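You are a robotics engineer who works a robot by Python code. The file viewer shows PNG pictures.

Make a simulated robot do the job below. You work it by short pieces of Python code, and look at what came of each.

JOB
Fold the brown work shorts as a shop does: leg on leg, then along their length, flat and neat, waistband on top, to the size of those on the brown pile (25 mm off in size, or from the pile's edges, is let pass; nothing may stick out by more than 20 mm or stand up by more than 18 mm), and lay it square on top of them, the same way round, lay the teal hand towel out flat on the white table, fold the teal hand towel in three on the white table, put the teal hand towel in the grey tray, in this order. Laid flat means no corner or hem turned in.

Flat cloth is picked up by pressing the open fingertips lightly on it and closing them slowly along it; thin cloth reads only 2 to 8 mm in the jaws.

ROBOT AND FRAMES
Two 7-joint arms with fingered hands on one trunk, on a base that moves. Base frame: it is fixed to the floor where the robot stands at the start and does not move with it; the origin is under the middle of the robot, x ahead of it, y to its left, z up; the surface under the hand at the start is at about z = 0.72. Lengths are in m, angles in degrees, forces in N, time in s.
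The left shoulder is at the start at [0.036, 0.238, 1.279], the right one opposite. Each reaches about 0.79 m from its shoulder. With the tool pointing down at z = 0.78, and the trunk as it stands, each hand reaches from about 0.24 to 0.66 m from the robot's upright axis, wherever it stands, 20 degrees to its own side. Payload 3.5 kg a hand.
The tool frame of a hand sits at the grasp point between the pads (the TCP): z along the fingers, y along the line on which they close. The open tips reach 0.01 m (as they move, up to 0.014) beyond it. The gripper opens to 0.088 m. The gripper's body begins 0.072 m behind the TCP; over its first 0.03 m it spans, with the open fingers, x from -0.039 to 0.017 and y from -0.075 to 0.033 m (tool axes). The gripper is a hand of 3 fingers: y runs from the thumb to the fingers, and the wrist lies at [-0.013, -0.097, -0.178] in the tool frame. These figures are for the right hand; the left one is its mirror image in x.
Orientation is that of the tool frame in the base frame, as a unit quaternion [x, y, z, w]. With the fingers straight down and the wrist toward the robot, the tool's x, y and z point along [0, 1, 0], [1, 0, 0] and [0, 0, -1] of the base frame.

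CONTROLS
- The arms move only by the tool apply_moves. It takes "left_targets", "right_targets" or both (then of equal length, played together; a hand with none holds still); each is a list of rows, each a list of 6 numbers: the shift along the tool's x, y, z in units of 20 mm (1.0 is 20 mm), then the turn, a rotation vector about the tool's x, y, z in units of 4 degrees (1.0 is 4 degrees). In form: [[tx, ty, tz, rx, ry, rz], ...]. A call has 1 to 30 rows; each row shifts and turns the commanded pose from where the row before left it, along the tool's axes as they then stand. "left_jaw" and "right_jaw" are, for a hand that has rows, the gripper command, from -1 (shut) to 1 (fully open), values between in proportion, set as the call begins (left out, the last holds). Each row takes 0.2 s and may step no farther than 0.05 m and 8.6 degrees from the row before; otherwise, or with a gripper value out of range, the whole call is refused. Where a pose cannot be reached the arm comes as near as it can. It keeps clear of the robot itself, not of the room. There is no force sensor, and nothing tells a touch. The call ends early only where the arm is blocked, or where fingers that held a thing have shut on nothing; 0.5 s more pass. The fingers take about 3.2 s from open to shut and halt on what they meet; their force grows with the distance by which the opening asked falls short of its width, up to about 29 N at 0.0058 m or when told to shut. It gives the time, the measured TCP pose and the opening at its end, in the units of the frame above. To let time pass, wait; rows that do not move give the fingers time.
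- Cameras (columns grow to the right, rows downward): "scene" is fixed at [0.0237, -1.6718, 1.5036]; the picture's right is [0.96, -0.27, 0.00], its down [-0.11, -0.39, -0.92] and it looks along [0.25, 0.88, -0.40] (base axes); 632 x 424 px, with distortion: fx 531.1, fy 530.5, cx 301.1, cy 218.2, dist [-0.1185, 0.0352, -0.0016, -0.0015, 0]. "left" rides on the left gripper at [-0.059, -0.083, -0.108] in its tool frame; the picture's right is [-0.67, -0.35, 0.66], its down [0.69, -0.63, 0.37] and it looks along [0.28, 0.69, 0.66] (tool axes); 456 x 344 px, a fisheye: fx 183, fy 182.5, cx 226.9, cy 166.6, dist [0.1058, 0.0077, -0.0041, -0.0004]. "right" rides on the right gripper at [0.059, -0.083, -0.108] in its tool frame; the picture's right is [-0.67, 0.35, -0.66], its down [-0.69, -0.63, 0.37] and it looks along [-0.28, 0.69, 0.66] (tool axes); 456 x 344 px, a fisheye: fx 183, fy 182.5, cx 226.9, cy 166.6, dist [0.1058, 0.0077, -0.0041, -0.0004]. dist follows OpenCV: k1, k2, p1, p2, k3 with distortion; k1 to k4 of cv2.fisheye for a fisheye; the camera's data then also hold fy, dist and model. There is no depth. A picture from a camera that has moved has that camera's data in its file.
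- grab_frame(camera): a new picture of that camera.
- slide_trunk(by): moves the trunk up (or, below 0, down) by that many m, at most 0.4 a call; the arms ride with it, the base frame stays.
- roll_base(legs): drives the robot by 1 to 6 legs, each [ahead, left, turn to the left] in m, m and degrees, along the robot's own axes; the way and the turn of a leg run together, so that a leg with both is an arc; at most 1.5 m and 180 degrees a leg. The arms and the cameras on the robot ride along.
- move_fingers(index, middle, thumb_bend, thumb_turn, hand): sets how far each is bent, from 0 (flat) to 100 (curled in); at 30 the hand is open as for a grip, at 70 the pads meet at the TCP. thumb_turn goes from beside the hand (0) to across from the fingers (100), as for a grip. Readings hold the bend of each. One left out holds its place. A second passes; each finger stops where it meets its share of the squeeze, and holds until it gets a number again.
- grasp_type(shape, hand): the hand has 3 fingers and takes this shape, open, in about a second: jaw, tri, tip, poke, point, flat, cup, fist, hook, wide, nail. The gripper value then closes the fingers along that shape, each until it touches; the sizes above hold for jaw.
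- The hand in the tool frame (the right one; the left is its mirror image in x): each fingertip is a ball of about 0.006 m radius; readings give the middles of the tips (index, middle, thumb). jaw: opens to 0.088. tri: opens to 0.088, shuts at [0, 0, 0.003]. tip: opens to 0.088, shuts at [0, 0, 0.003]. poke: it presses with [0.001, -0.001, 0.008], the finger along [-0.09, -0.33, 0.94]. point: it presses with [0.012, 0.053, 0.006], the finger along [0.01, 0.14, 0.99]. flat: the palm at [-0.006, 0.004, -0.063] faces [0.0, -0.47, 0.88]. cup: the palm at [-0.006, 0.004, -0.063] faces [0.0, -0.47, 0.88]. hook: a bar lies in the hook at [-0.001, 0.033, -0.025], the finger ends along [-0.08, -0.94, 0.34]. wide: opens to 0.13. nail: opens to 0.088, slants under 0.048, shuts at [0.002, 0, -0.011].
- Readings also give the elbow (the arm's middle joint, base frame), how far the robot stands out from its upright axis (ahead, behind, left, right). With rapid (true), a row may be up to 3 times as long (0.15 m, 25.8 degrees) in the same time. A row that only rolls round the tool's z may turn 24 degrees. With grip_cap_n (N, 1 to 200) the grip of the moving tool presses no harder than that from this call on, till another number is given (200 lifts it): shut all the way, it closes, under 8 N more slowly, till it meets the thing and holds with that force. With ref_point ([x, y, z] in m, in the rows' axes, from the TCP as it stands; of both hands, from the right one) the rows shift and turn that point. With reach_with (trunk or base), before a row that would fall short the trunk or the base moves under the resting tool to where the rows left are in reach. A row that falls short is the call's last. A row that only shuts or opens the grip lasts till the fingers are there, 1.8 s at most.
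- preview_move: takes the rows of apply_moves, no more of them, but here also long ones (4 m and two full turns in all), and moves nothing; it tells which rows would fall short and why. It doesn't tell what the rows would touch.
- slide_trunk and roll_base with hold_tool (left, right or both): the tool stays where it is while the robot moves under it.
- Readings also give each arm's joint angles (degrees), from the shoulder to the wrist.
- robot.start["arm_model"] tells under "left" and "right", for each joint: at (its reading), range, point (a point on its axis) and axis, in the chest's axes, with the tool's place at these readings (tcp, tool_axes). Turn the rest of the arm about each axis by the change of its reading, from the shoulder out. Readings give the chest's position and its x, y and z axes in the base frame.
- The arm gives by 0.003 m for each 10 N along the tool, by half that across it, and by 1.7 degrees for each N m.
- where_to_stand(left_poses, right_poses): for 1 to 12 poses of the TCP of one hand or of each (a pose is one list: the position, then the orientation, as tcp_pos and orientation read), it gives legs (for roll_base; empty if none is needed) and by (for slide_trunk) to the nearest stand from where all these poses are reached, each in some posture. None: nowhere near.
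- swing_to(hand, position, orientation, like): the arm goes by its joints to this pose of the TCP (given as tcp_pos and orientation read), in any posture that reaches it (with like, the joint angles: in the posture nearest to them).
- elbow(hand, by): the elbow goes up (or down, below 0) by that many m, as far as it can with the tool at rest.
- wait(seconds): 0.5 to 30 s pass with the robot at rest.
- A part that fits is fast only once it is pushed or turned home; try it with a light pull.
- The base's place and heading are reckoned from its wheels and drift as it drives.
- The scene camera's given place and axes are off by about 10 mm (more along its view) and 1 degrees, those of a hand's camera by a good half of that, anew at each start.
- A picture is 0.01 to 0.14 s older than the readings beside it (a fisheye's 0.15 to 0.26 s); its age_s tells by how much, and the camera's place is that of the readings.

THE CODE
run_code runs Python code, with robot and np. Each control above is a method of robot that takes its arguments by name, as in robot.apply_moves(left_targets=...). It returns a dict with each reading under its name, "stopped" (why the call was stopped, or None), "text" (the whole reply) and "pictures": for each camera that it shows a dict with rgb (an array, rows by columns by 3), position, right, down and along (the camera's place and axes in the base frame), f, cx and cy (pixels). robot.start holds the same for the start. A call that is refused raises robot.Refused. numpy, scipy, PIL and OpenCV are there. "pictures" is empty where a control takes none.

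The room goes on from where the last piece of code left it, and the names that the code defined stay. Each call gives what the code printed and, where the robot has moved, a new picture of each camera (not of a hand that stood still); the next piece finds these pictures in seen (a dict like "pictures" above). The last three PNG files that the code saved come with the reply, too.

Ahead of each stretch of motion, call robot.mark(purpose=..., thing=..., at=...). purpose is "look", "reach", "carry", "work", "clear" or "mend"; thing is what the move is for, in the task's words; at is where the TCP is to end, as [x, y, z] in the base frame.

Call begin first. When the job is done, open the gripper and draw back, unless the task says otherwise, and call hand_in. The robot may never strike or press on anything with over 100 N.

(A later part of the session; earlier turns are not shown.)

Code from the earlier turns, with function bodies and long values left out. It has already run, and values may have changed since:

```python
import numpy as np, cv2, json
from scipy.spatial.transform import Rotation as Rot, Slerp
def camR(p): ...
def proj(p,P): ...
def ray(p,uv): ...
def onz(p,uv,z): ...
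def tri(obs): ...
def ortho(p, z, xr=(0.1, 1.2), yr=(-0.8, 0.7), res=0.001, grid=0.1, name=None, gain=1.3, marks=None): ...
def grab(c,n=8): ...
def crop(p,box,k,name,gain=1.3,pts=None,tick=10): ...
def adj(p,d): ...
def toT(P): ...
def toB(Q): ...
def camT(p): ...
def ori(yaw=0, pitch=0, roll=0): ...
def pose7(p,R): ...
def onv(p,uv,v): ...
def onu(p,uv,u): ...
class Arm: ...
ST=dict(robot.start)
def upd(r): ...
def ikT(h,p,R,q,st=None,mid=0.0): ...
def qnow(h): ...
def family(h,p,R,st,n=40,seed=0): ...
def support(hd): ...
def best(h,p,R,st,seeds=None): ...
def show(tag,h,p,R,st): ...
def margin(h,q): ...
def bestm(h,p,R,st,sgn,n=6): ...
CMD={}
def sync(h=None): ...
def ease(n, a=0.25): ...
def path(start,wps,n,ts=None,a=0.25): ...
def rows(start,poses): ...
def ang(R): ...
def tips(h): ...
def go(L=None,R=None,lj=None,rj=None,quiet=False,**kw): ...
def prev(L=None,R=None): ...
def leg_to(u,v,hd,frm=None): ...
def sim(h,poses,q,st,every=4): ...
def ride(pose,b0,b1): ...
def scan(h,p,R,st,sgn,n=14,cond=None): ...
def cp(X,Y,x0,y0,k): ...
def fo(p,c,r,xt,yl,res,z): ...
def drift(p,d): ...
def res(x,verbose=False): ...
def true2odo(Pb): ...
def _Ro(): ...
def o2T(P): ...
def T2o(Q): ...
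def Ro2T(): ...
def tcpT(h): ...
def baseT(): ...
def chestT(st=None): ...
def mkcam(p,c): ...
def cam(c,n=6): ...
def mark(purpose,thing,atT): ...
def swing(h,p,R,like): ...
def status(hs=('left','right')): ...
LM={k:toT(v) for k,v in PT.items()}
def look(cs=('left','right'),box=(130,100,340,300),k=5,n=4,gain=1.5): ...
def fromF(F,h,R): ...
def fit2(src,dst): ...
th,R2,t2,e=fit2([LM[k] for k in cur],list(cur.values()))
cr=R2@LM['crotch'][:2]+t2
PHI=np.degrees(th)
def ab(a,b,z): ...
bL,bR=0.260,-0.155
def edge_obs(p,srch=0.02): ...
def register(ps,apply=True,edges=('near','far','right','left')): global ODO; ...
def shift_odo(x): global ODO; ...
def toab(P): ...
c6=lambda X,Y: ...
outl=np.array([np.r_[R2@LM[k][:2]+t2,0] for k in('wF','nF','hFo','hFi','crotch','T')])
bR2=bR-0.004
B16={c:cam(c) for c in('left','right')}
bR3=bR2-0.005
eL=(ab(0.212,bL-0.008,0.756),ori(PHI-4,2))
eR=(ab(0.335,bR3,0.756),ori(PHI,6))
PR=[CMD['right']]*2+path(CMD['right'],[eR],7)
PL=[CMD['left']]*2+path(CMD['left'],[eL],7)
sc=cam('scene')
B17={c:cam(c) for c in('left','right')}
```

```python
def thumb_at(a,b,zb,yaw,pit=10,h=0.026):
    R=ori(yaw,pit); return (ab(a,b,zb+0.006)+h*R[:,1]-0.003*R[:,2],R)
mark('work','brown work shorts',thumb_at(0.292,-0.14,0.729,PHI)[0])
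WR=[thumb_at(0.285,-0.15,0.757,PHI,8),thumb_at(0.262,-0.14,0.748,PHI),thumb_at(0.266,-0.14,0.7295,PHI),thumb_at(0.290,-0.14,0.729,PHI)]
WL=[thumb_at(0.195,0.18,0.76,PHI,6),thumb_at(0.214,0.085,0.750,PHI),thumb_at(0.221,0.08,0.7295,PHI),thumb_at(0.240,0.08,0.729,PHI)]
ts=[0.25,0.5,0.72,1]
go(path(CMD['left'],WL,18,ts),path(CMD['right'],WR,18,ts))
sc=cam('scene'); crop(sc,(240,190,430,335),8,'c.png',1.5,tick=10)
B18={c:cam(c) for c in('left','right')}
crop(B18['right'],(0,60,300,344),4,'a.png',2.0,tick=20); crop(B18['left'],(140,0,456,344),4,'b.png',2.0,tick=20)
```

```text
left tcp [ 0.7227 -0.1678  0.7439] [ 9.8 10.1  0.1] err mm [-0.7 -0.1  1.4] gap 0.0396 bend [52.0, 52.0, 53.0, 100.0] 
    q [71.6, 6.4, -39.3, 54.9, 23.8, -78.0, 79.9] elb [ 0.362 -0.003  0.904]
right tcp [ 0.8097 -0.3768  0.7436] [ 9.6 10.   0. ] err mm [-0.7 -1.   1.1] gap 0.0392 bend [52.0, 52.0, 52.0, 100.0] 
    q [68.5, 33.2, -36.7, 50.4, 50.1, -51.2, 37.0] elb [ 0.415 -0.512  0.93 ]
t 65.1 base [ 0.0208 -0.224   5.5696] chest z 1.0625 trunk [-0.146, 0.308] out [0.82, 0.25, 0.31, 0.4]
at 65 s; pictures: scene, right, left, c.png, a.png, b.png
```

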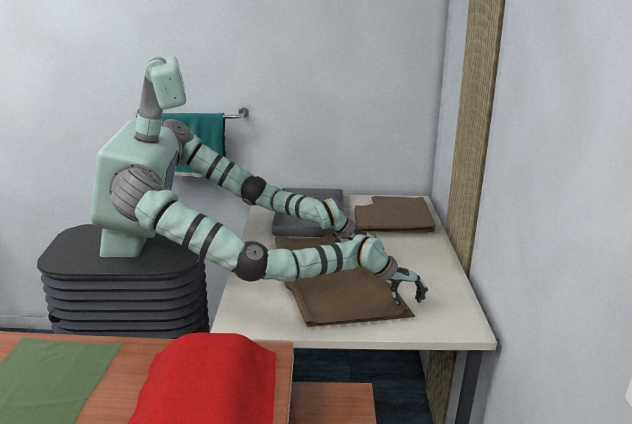

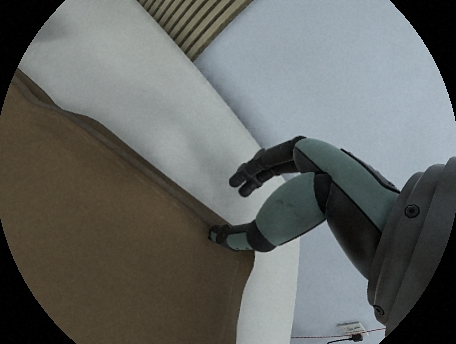

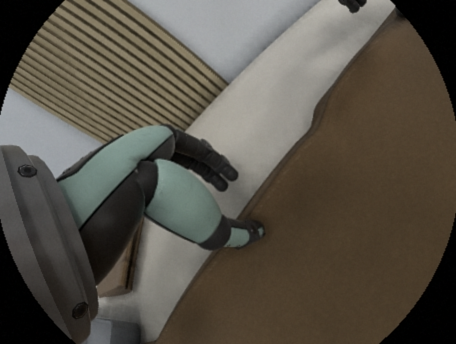

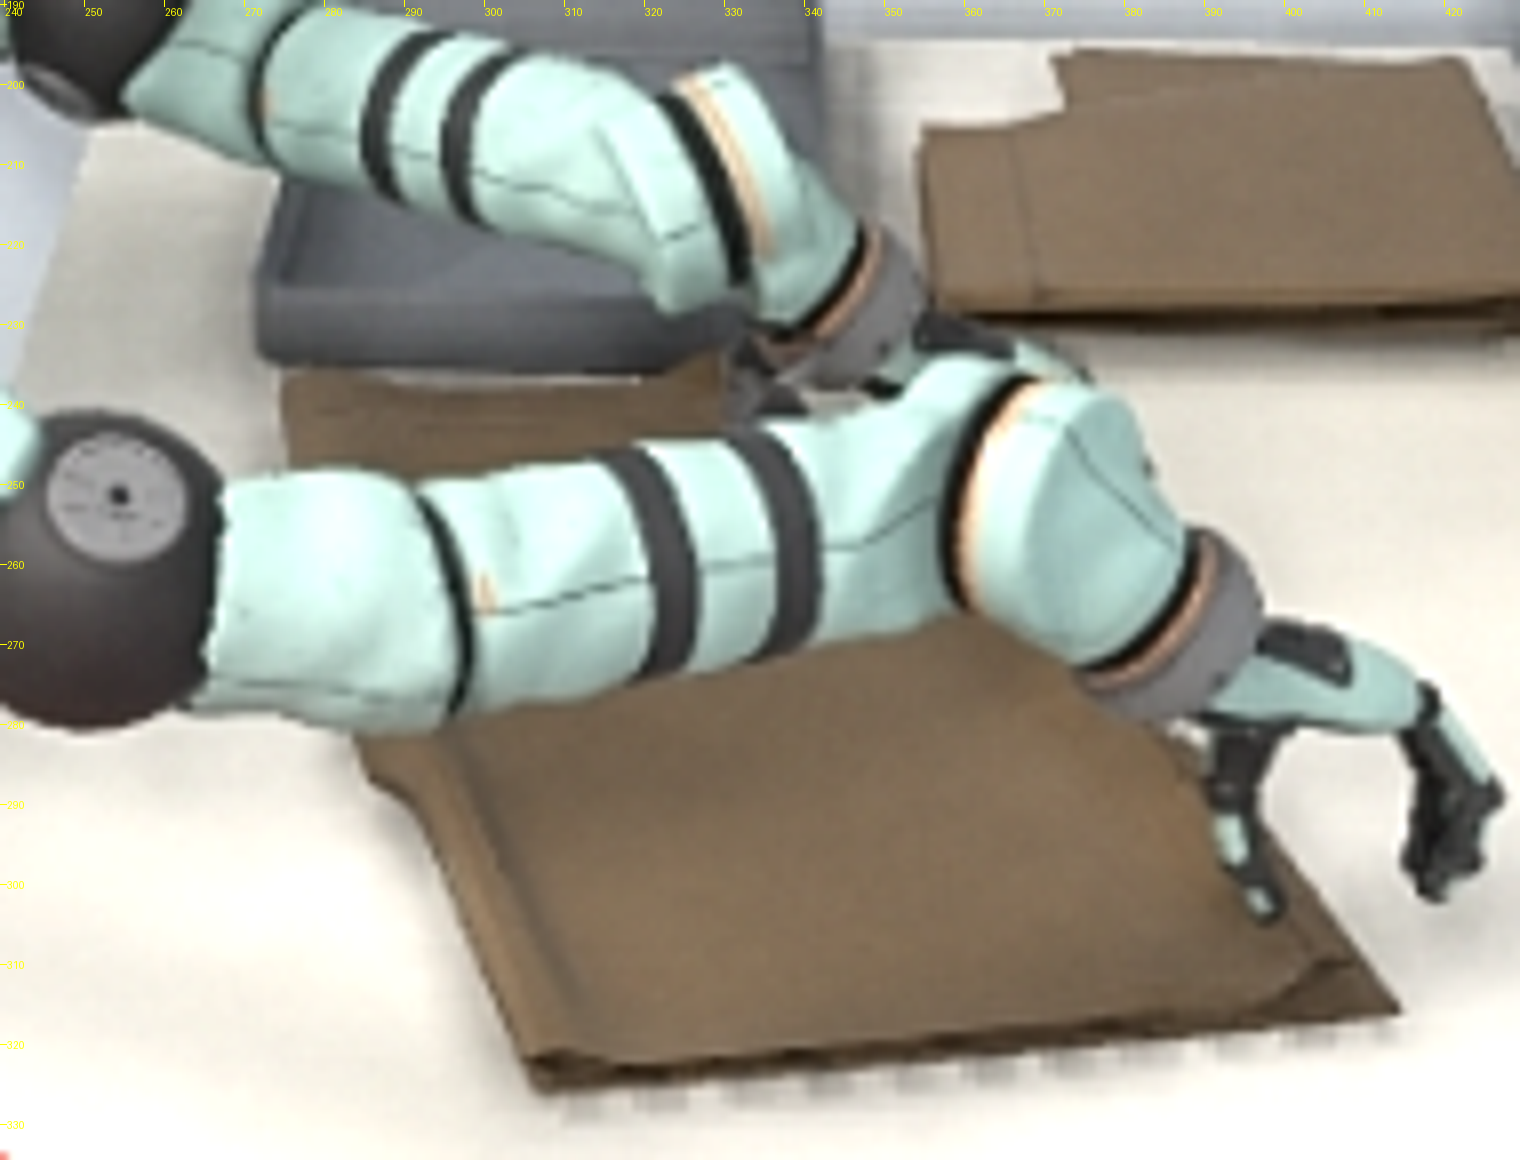

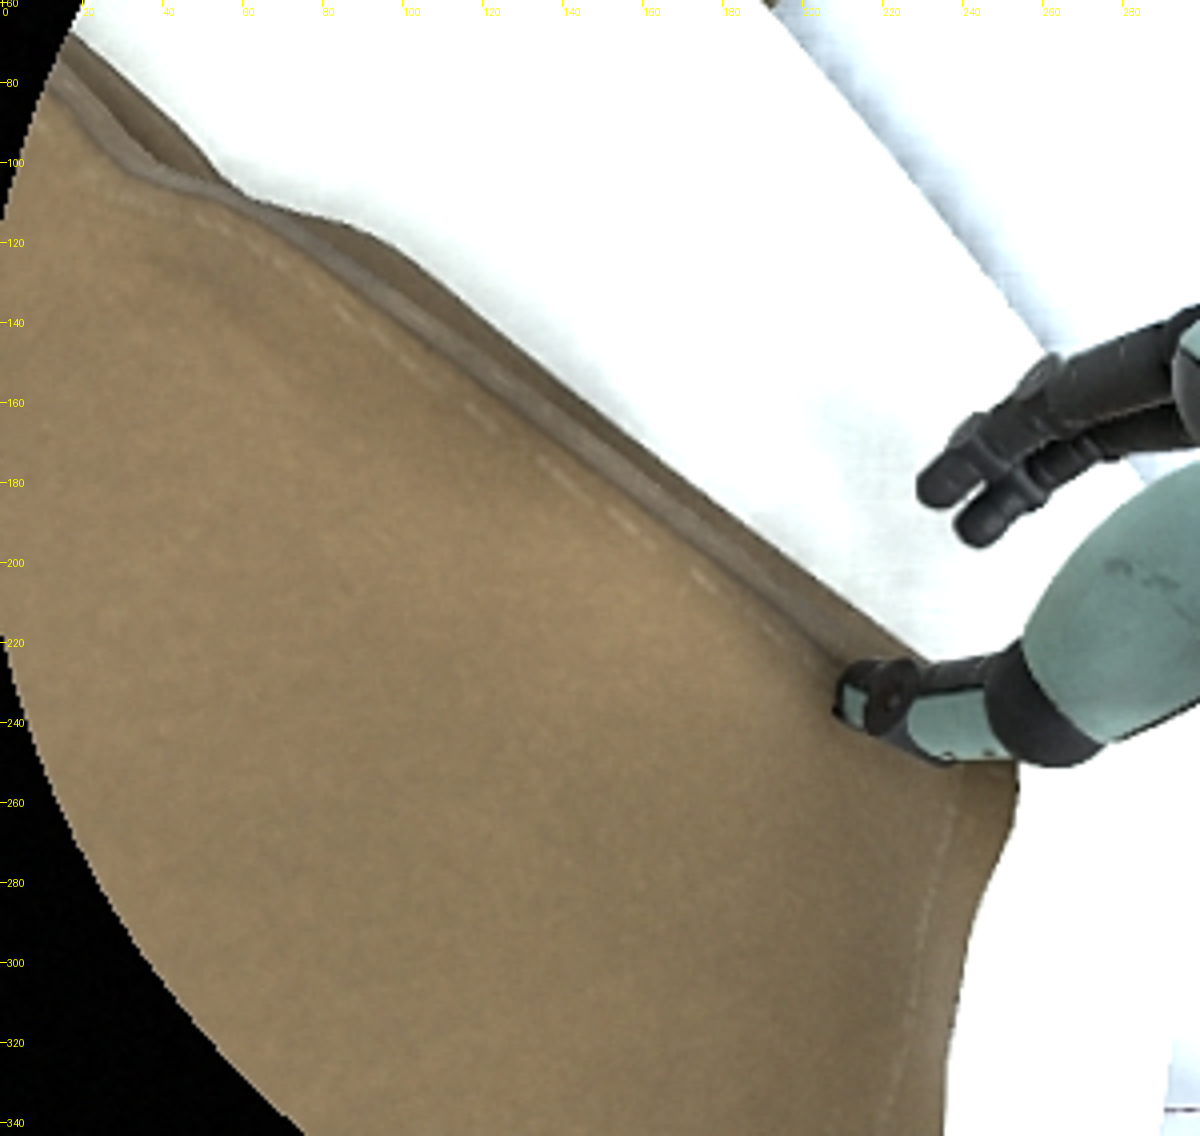

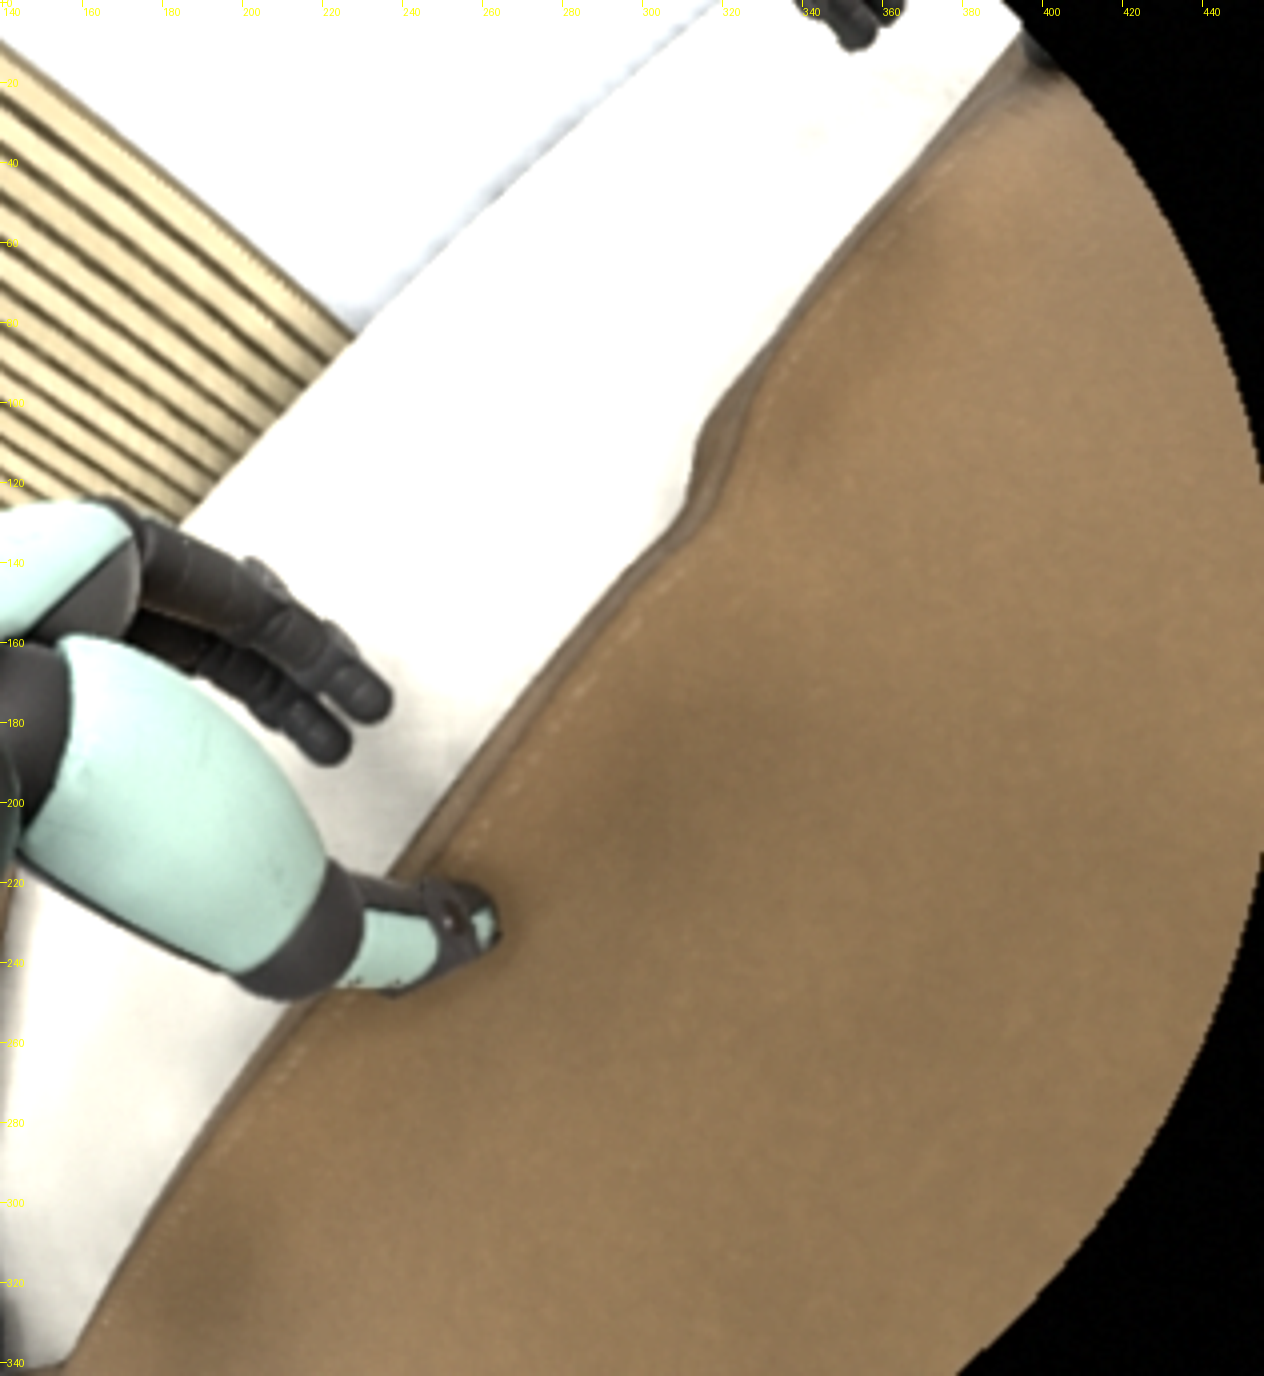

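```python
WR=[thumb_at(0.290,-0.14,0.7235,PHI),thumb_at(0.303,-0.14,0.7235,PHI)]
WL=[thumb_at(0.240,0.08,0.7235,PHI),thumb_at(0.251,0.08,0.7235,PHI)]
go(path(CMD['left'],WL,7,[0.35,1]),path(CMD['right'],WR,7,[0.35,1])); print(tips('left')[2],tips('right')[2])
sc0=sc; sc=cam('scene'); crop(sc,(240,190,430,335),8,'c.png',1.5,tick=10)
B19={c:cam(c) for c in('left','right')}
crop(B19['right'],(0,60,300,344),4,'a.png',2.0,tick=20); crop(B19['left'],(140,0,456,344),4,'b.png',2.0,tick=20)
```

```text
left tcp [ 0.7334 -0.166   0.7392] [ 9.8 10.   0.2] err mm [-0.7 -0.2  2.2] gap 0.0404 bend [52.0, 52.0, 52.0, 100.0] 
    q [73.9, 5.4, -39.7, 48.7, 23.4, -73.4, 78.3] elb [ 0.367 -0.012  0.914]
right tcp [ 0.8227 -0.3741  0.7386] [9.6 9.8 0. ] err mm [-0.5 -0.5  1.6] gap 0.0395 bend [52.0, 52.0, 52.0, 100.0] 
    q [72.0, 30.0, -37.0, 40.7, 51.7, -46.7, 31.0] elb [ 0.425 -0.49   0.94 ]
t 67.0 base [ 0.0208 -0.224   5.5696] chest z 1.0626 trunk [-0.146, 0.308] out [0.83, 0.25, 0.31, 0.38]
[ 0.708  -0.1698  0.7316] [ 0.7964 -0.3785  0.7315]
at 67 s; pictures: scene, right, left, c.png, a.png, b.png
```

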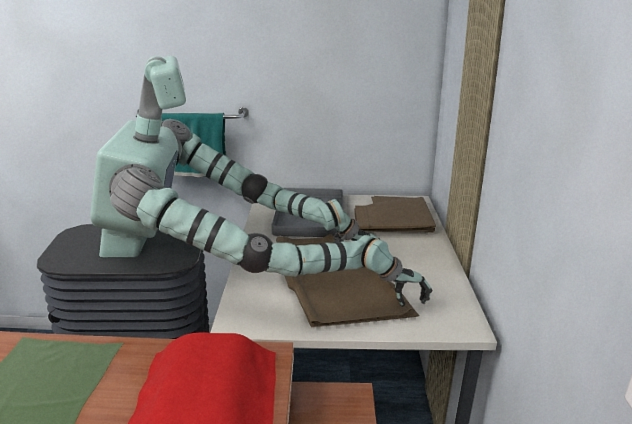

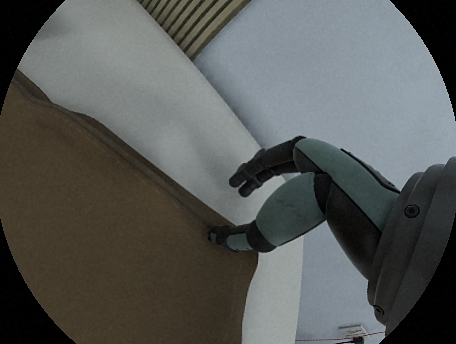

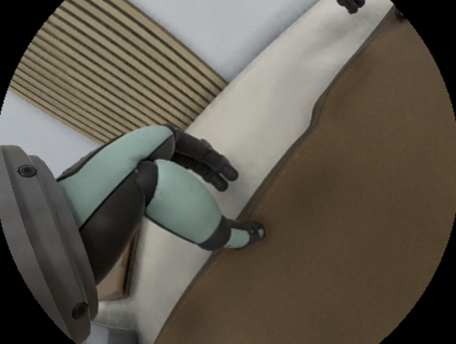

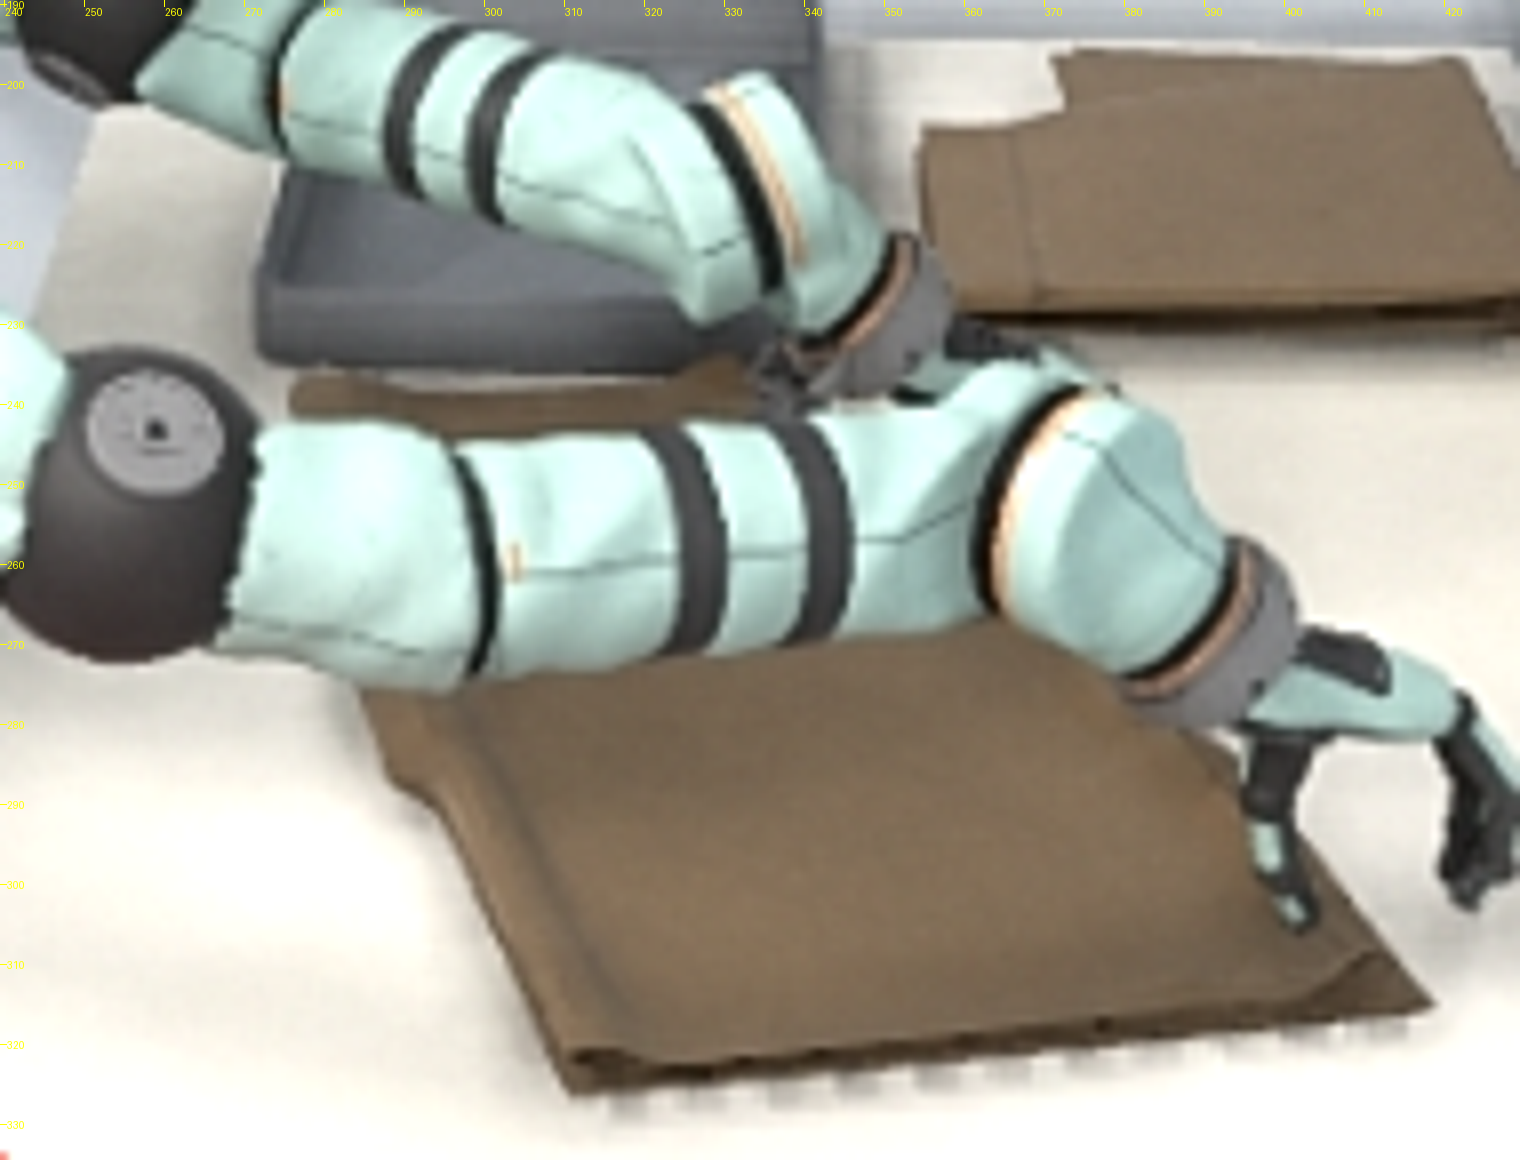

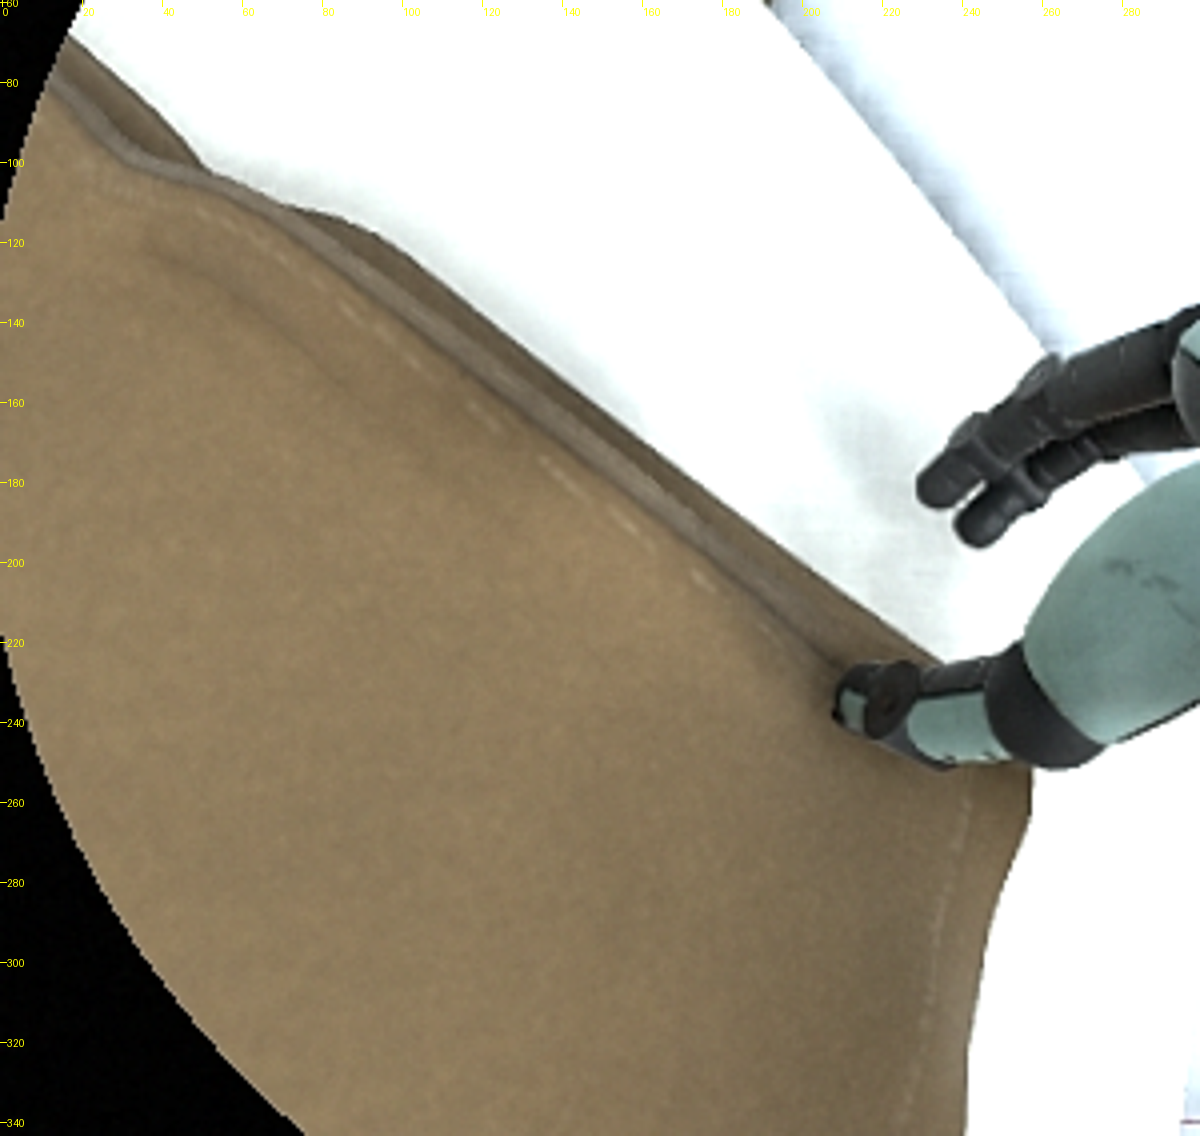

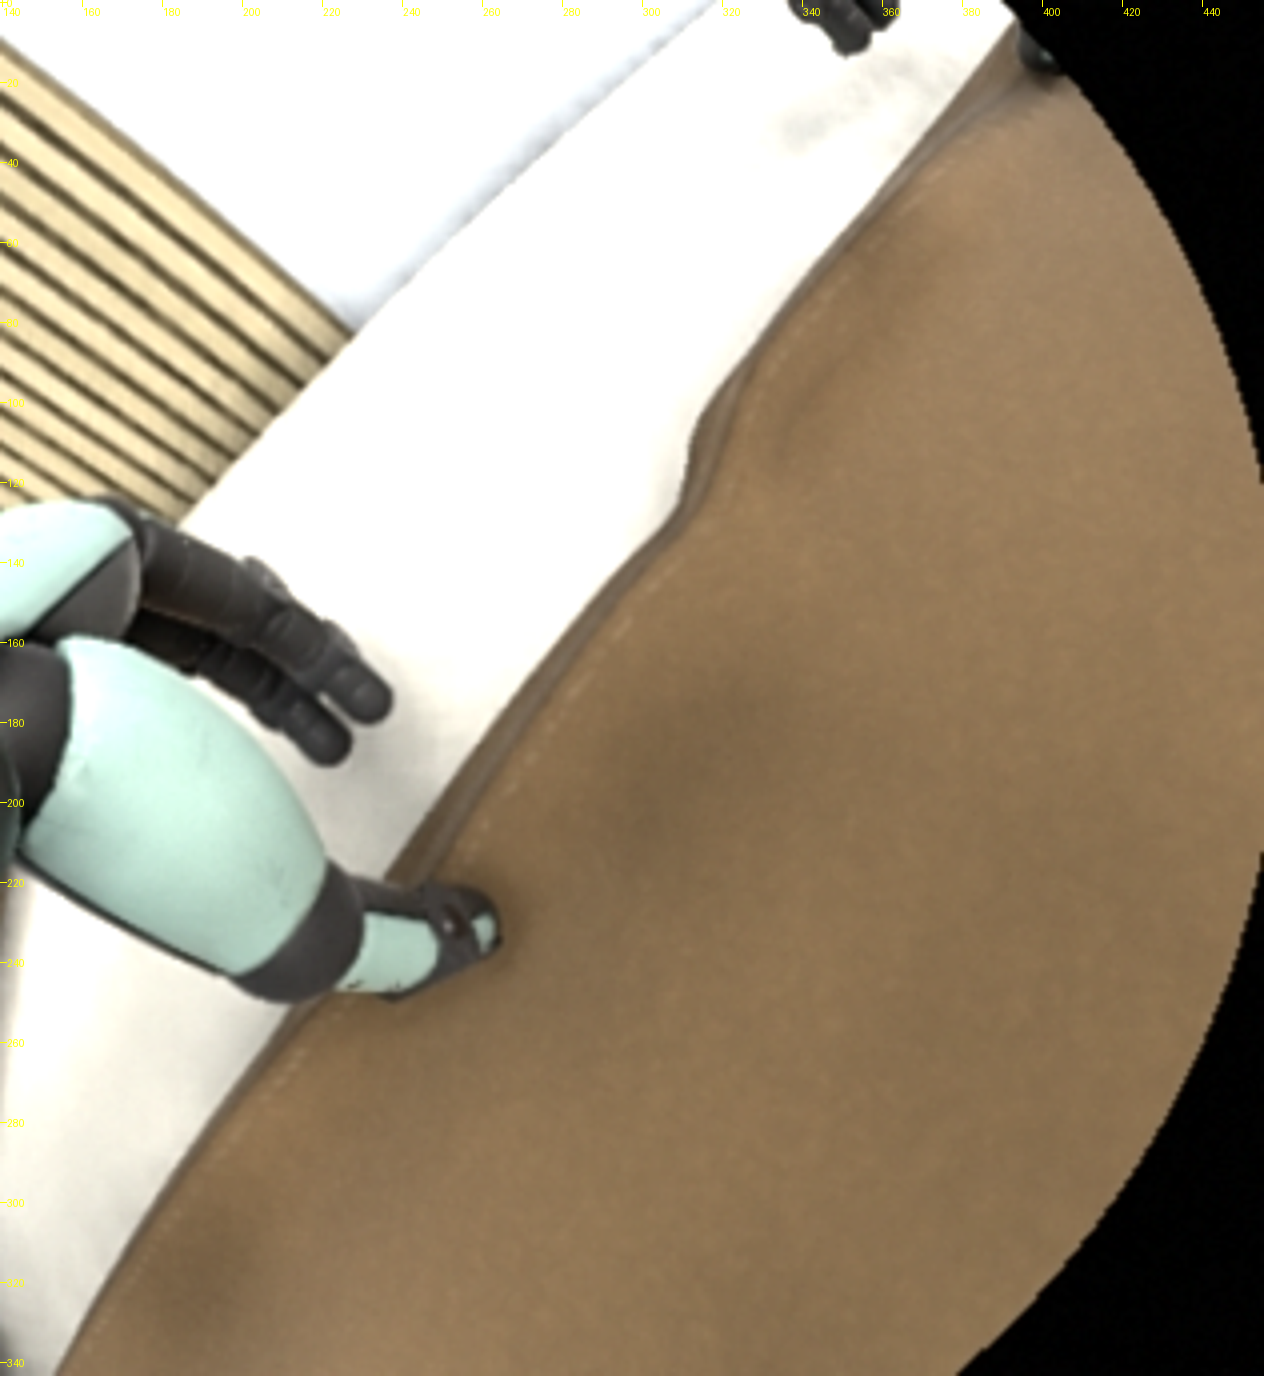

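```python
def chestT(st=None):
    if st is None: return o2T(ST['chest position']), Ro2T()@np.array(ST['chest axes']).T
    Rz=Rot.from_euler('z',st[2],degrees=True).as_matrix(); pit=np.radians(2-62*st[3])
    return np.array([st[0],st[1],0])+Rz@np.array([-0.028+0.31*np.sin(pit),-0.002,0.9625+st[3]+0.31*np.cos(pit)]), Rz@Rot.from_euler('y',pit).as_matrix()
def support(hd,sl):
    a=np.radians(hd); f=0.168-0.26*sl; return (f-0.09)*abs(np.cos(a))+0.075*abs(np.sin(a))+0.09
print(chestT()[0],chestT((*baseT(),-0.2))[0])
cr=cr+R2@np.array([0.012,0.0])
gR=ab(0.035,0.014,0.733); gL=ab(0.25,0.014,0.733); print(gR,gL)
for sl in(-0.1,-0.2):
  for hd,v0 in((-15,-0.1),(-15,0.0),(-30,-0.08),(-30,0.02),(-45,-0.04),(-45,0.05)):
    st=(0.306-support(hd,sl)-0.015,v0,hd,sl)
    print(np.round(st,3),'R',scan('right',gR,ori(PHI-90),st,-1,cond=lambda q:q[6]>0),'\n       L',scan('left',gL,ori(PHI-90),st,-1))
```

```text
[ 0.0728 -0.2193  1.0626] [ 0.0699 -0.2213  1.0628]
[ 0.5198 -0.2702  0.733 ] [ 0.7316 -0.2333  0.733 ]
[  0.081  -0.1   -15.     -0.1  ] R (13, array([  34.,  -10.,  -30.,   71.,   17., -132.,  148.]), array([ 0.23, -0.3 ,  0.91])) 
       L None
[  0.081   0.    -15.     -0.1  ] R (28, array([  34.,    6.,  -30.,   79.,   29., -131.,  144.]), array([ 0.22, -0.28,  0.9 ])) 
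       L None
[  0.073  -0.08  -30.     -0.1  ] R (13, array([  63.,   -9.,  -67.,   47.,   55., -118.,  159.]), array([ 0.26, -0.33,  0.99])) 
       L (23, array([ 64.,  25., -53.,  25., 115., -52., -49.]), array([0.51, 0.01, 1.03]))
[  0.073   0.02  -30.     -0.1  ] R (25, array([  56.,    3.,  -56.,   57.,   45., -115.,  147.]), array([ 0.23, -0.29,  0.97])) 
       L None
[  0.074  -0.04  -45.     -0.1  ] R None 
       L (51, array([ 52.,  50., -60.,  53., 113., -39., -32.]), array([0.56, 0.06, 1.04]))
[  0.074   0.05  -45.     -0.1  ] R None 
       L (9, array([ 67.,  25., -64.,  11., 131., -46., -50.]), array([0.52, 0.01, 1.04]))
[  0.056  -0.1   -15.     -0.2  ] R (4, array([  41.,  -17.,  -20.,   88.,   23., -160.,  151.]), array([ 0.24, -0.27,  0.81])) 
       L (32, array([ 86.,  23., -71.,  34., 126., -58., -36.]), array([0.5 , 0.03, 0.98]))
[  0.056   0.    -15.     -0.2  ] R (14, array([  39.,   -9.,  -12.,   96.,   17., -149.,  131.]), array([ 0.23, -0.22,  0.79])) 
       L None
[  0.051  -0.08  -30.     -0.2  ] R (7, array([  58.,  -16.,  -36.,   68.,   42., -153.,  159.]), array([ 0.24, -0.3 ,  0.85])) 
       L (60, array([ 67.,  46., -49.,  62., 103., -61., -17.]), array([0.54, 0.08, 0.95]))
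[  0.051   0.02  -30.     -0.2  ] R (16, array([  56.,   -4.,  -32.,   77.,   42., -148.,  147.]), array([ 0.23, -0.27,  0.84])) 
       L (33, array([ 85.,  30., -73.,  35., 123., -51., -28.]), array([0.53, 0.06, 0.99]))
[  0.056  -0.04  -45.     -0.2  ] R (11, array([  99.,  -12.,  -90.,   50.,   92., -112.,  159.]), array([ 0.26, -0.32,  1.  ])) 
       L (67, array([ 41.,  46.,  -8.,  77.,  87., -79.,  -6.]), array([0.54, 0.08, 0.88]))
[  0.056   0.05  -45.     -0.2  ] R (21, array([  89.,   -2.,  -76.,   55.,   76., -116.,  150.]), array([ 0.23, -0.29,  0.97])) 
       L (60, array([ 67.,  53., -55.,  62., 102., -52.,  -8.]), array([0.58, 0.11, 0.97]))
at 67 s; pictures: none, as the robot has not moved
```

```python
S2=(0.048,0.03,-35); b=baseT()
YW=PHI-90
preR=(gR+[0,0,0.11],ori(YW,1.5)); preL=(gL+[0,0,0.11],ori(YW,1.5))
rR=ride(preR,S2,b); rL=ride(preL,S2,b); print(rR[0],rL[0])
PR=path(CMD['right'],[(CMD['right'][0]+[-0.004,0,0.04],CMD['right'][1]),(np.array([0.70,-0.28,0.83]),ori(-15,5)),rR],16)
PL=path(CMD['left'],[(CMD['left'][0]+[-0.004,0,0.04],CMD['left'][1]),(np.array([0.72,-0.07,0.83]),ori(-15,5)),rL],16)
dR=path(rR,[ride((gR,ori(YW,1.5)),S2,b)],4); dL=path(rL,[ride((gL,ori(YW,1.5)),S2,b)],4)
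uR=path(dR[-1],[ride((gR+[0,0,0.29],ori(YW,1.5)),S2,b)],8); uL=path(dL[-1],[ride((gL+[0,0,0.29],ori(YW,1.5)),S2,b)],8)
prev(PL+dL+uL,PR+dR+uR); sim('right',PR+dR+uR,qnow('right'),None); sim('left',PL+dL+uL,qnow('left'),None)
```

```text
[ 0.5744 -0.1452  0.843 ] [0.7113 0.0206 0.843 ]
every row is in reach
left fingertips at the last pose, as now bent (base frame): [[0.688, -0.226, 1.021], [0.7, -0.218, 1.02], [0.664, -0.178, 1.02]]
right fingertips at the last pose, as now bent (base frame): [[0.514, -0.335, 1.02], [0.502, -0.343, 1.021], [0.482, -0.293, 1.019]]
right 3 [ 0.805 -0.366  0.796] e0.000 m54 [ 71.  34. -35.  57.  50. -64.  49.] [ 0.42 -0.51  0.94]
right 7 [ 0.705 -0.284  0.829] e0.000 m48 [  67.   25.  -33.   82.   49. -112.   96.] [ 0.41 -0.48  0.91]
right 11 [ 0.619 -0.198  0.841] e0.000 m14 [  64.   -1.  -23.   84.   43. -150.  126.] [ 0.37 -0.35  0.87]
right 15 [ 0.574 -0.145  0.843] e0.000 m1 [  63.  -21.  -13.   78.   20. -152.  127.] [ 0.32 -0.27  0.88]
right 19 [ 0.574 -0.145  0.733] e0.000 m7 [  56.  -15.  -23.   69.   14. -132.  126.] [ 0.31 -0.3   0.85]
right 23 [ 0.574 -0.145  0.878] e0.001 m1 [  68.  -21.  -11.   79.   29. -162.  134.] [ 0.33 -0.27  0.89]
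right 24 [ 0.574 -0.145  0.926] e0.017 m1 [  74.  -21.   -6.   78.   27. -162.  129.] [ 0.34 -0.26  0.92]
right 25 [ 0.574 -0.145  0.975] e0.031 m1 [  82.  -21.   -0.   75.   26. -162.  126.] [ 0.35 -0.25  0.95]
right 26 [ 0.574 -0.145  1.011] e0.040 m1 [  91.  -21.    6.   69.   24. -162.  124.] [ 0.36 -0.24  0.99]
right 27 [ 0.574 -0.145  1.023] e0.042 m1 [  94.  -21.   10.   66.   23. -162.  123.] [ 0.36 -0.24  1.  ]
left 3 [ 0.728 -0.162  0.789] e0.000 m32 [ 75.   9. -37.  58.  31. -81.  74.] [0.37 0.01 0.92]
left 7 [ 0.722 -0.089  0.825] e0.000 m46 [ 72.  24. -33.  70.  54. -80.  48.] [0.37 0.09 0.93]
left 11 [ 0.715 -0.017  0.84 ] e0.000 m56 [ 72.  33. -28.  66.  78. -79.  16.] [0.36 0.13 0.95]
left 15 [0.711 0.021 0.843] e0.000 m56 [ 73.  35. -24.  58.  89. -84.  -1.] [0.36 0.14 0.96]
left 19 [0.711 0.021 0.733] e0.000 m45 [ 67.  29. -24.  47.  83. -70. -17.] [0.36 0.12 0.92]
left 23 [0.711 0.021 0.878] e0.000 m57 [ 76.  36. -23.  59.  91. -89.   2.] [0.37 0.14 0.97]
left 27 [0.711 0.021 1.023] e0.000 m50 [  92.   39.  -23.   53.  101. -104.   11.] [0.39 0.13 1.06]
at 67 s; pictures: scene
```

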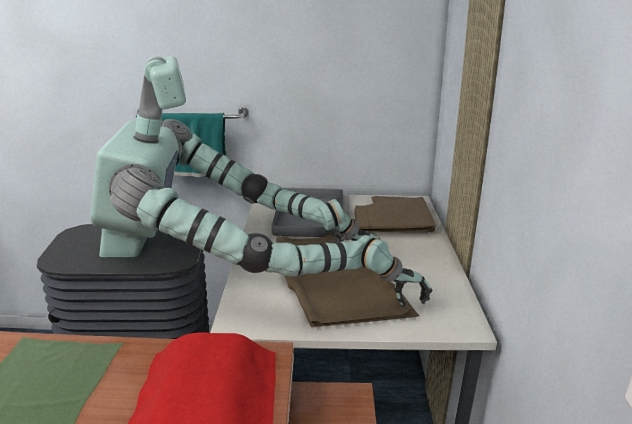

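```python
mark('reach','brown work shorts',gR)
go(PL,PR)
r=upd(robot.roll_base(legs=[leg_to(*S2)])); sync(); status()
sc=cam('scene'); crop(sc,(100,130,440,345),5,'c.png',1.5,tick=20)
B20={c:cam(c) for c in('left','right')}
x=register(list(B20.values()),False)
outl=np.array([np.r_[R2@(LM[k][:2]-LM['crotch'][:2])+cr,0] for k in('wF','nF','hFo','hFi','crotch','T')])
tb=np.array([LM[k] for k in('tNR','tFR','tFL','tNL','tNR')])
ortho(B20['right'],0.722,xr=(0.25,1.05),yr=(-0.6,0.15),res=0.0007,grid=0.05,name='b.png',gain=1.5,marks=[outl,tb])
ortho(B20['left'],0.722,xr=(0.25,1.05),yr=(-0.6,0.15),res=0.0007,grid=0.05,name='a.png',gain=1.5,marks=[outl,tb])
```

```text
left tcp [0.7109 0.022  0.8437] [-39.6   1.7  -0. ] err mm [-0.4  1.4  0.7] gap 0.0391 bend [52.0, 52.0, 53.0, 100.0] 
    q [71.8, 34.8, -21.3, 60.7, 88.0, -86.3, 0.0] elb [0.361 0.144 0.953]
right tcp [ 0.5744 -0.1456  0.8431] [-39.6   1.5   0.4] err mm [-0.  -0.4  0.1] gap 0.0391 bend [52.0, 52.0, 52.0, 100.0] 
    q [127.7, 15.5, -113.6, 80.9, 118.3, -95.1, 162.5] elb [ 0.418 -0.331  1.169]
t 72.4 base [ 0.0208 -0.224   5.5696] chest z 1.0615 trunk [-0.146, 0.308] out [0.76, 0.25, 0.41, 0.3]
left tcp [ 0.7402 -0.2075  0.8435] [-78.1   1.8  -0. ] err mm [0. 0. 0.] gap 0.0391 bend [52.0, 52.0, 53.0, 100.0] 
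    q [71.7, 34.8, -21.2, 60.7, 88.0, -86.3, 0.0] elb [0.542 0.105 0.953]
right tcp [ 0.529  -0.2537  0.8427] [-77.9   1.7   0.3] err mm [0. 0. 0.] gap 0.0391 bend [52.0, 52.0, 52.0, 100.0] 
    q [127.7, 15.4, -113.6, 80.8, 118.2, -95.1, 162.5] elb [ 0.292 -0.303  1.169]
t 75.0 base [  0.0526   0.0268 -32.9304] chest z 1.0615 trunk [-0.145, 0.309] out [0.76, 0.25, 0.41, 0.3]
near 4 off mm 6.7 res -2.11 0.1
far 8 off mm -12.0 res -0.28 0.11
right 60 off mm 4.6 res -0.0 0.2
corr [-7.7  4.8] -0.89
at 75 s; pictures: scene, right, left, c.png, b.png, a.png
```

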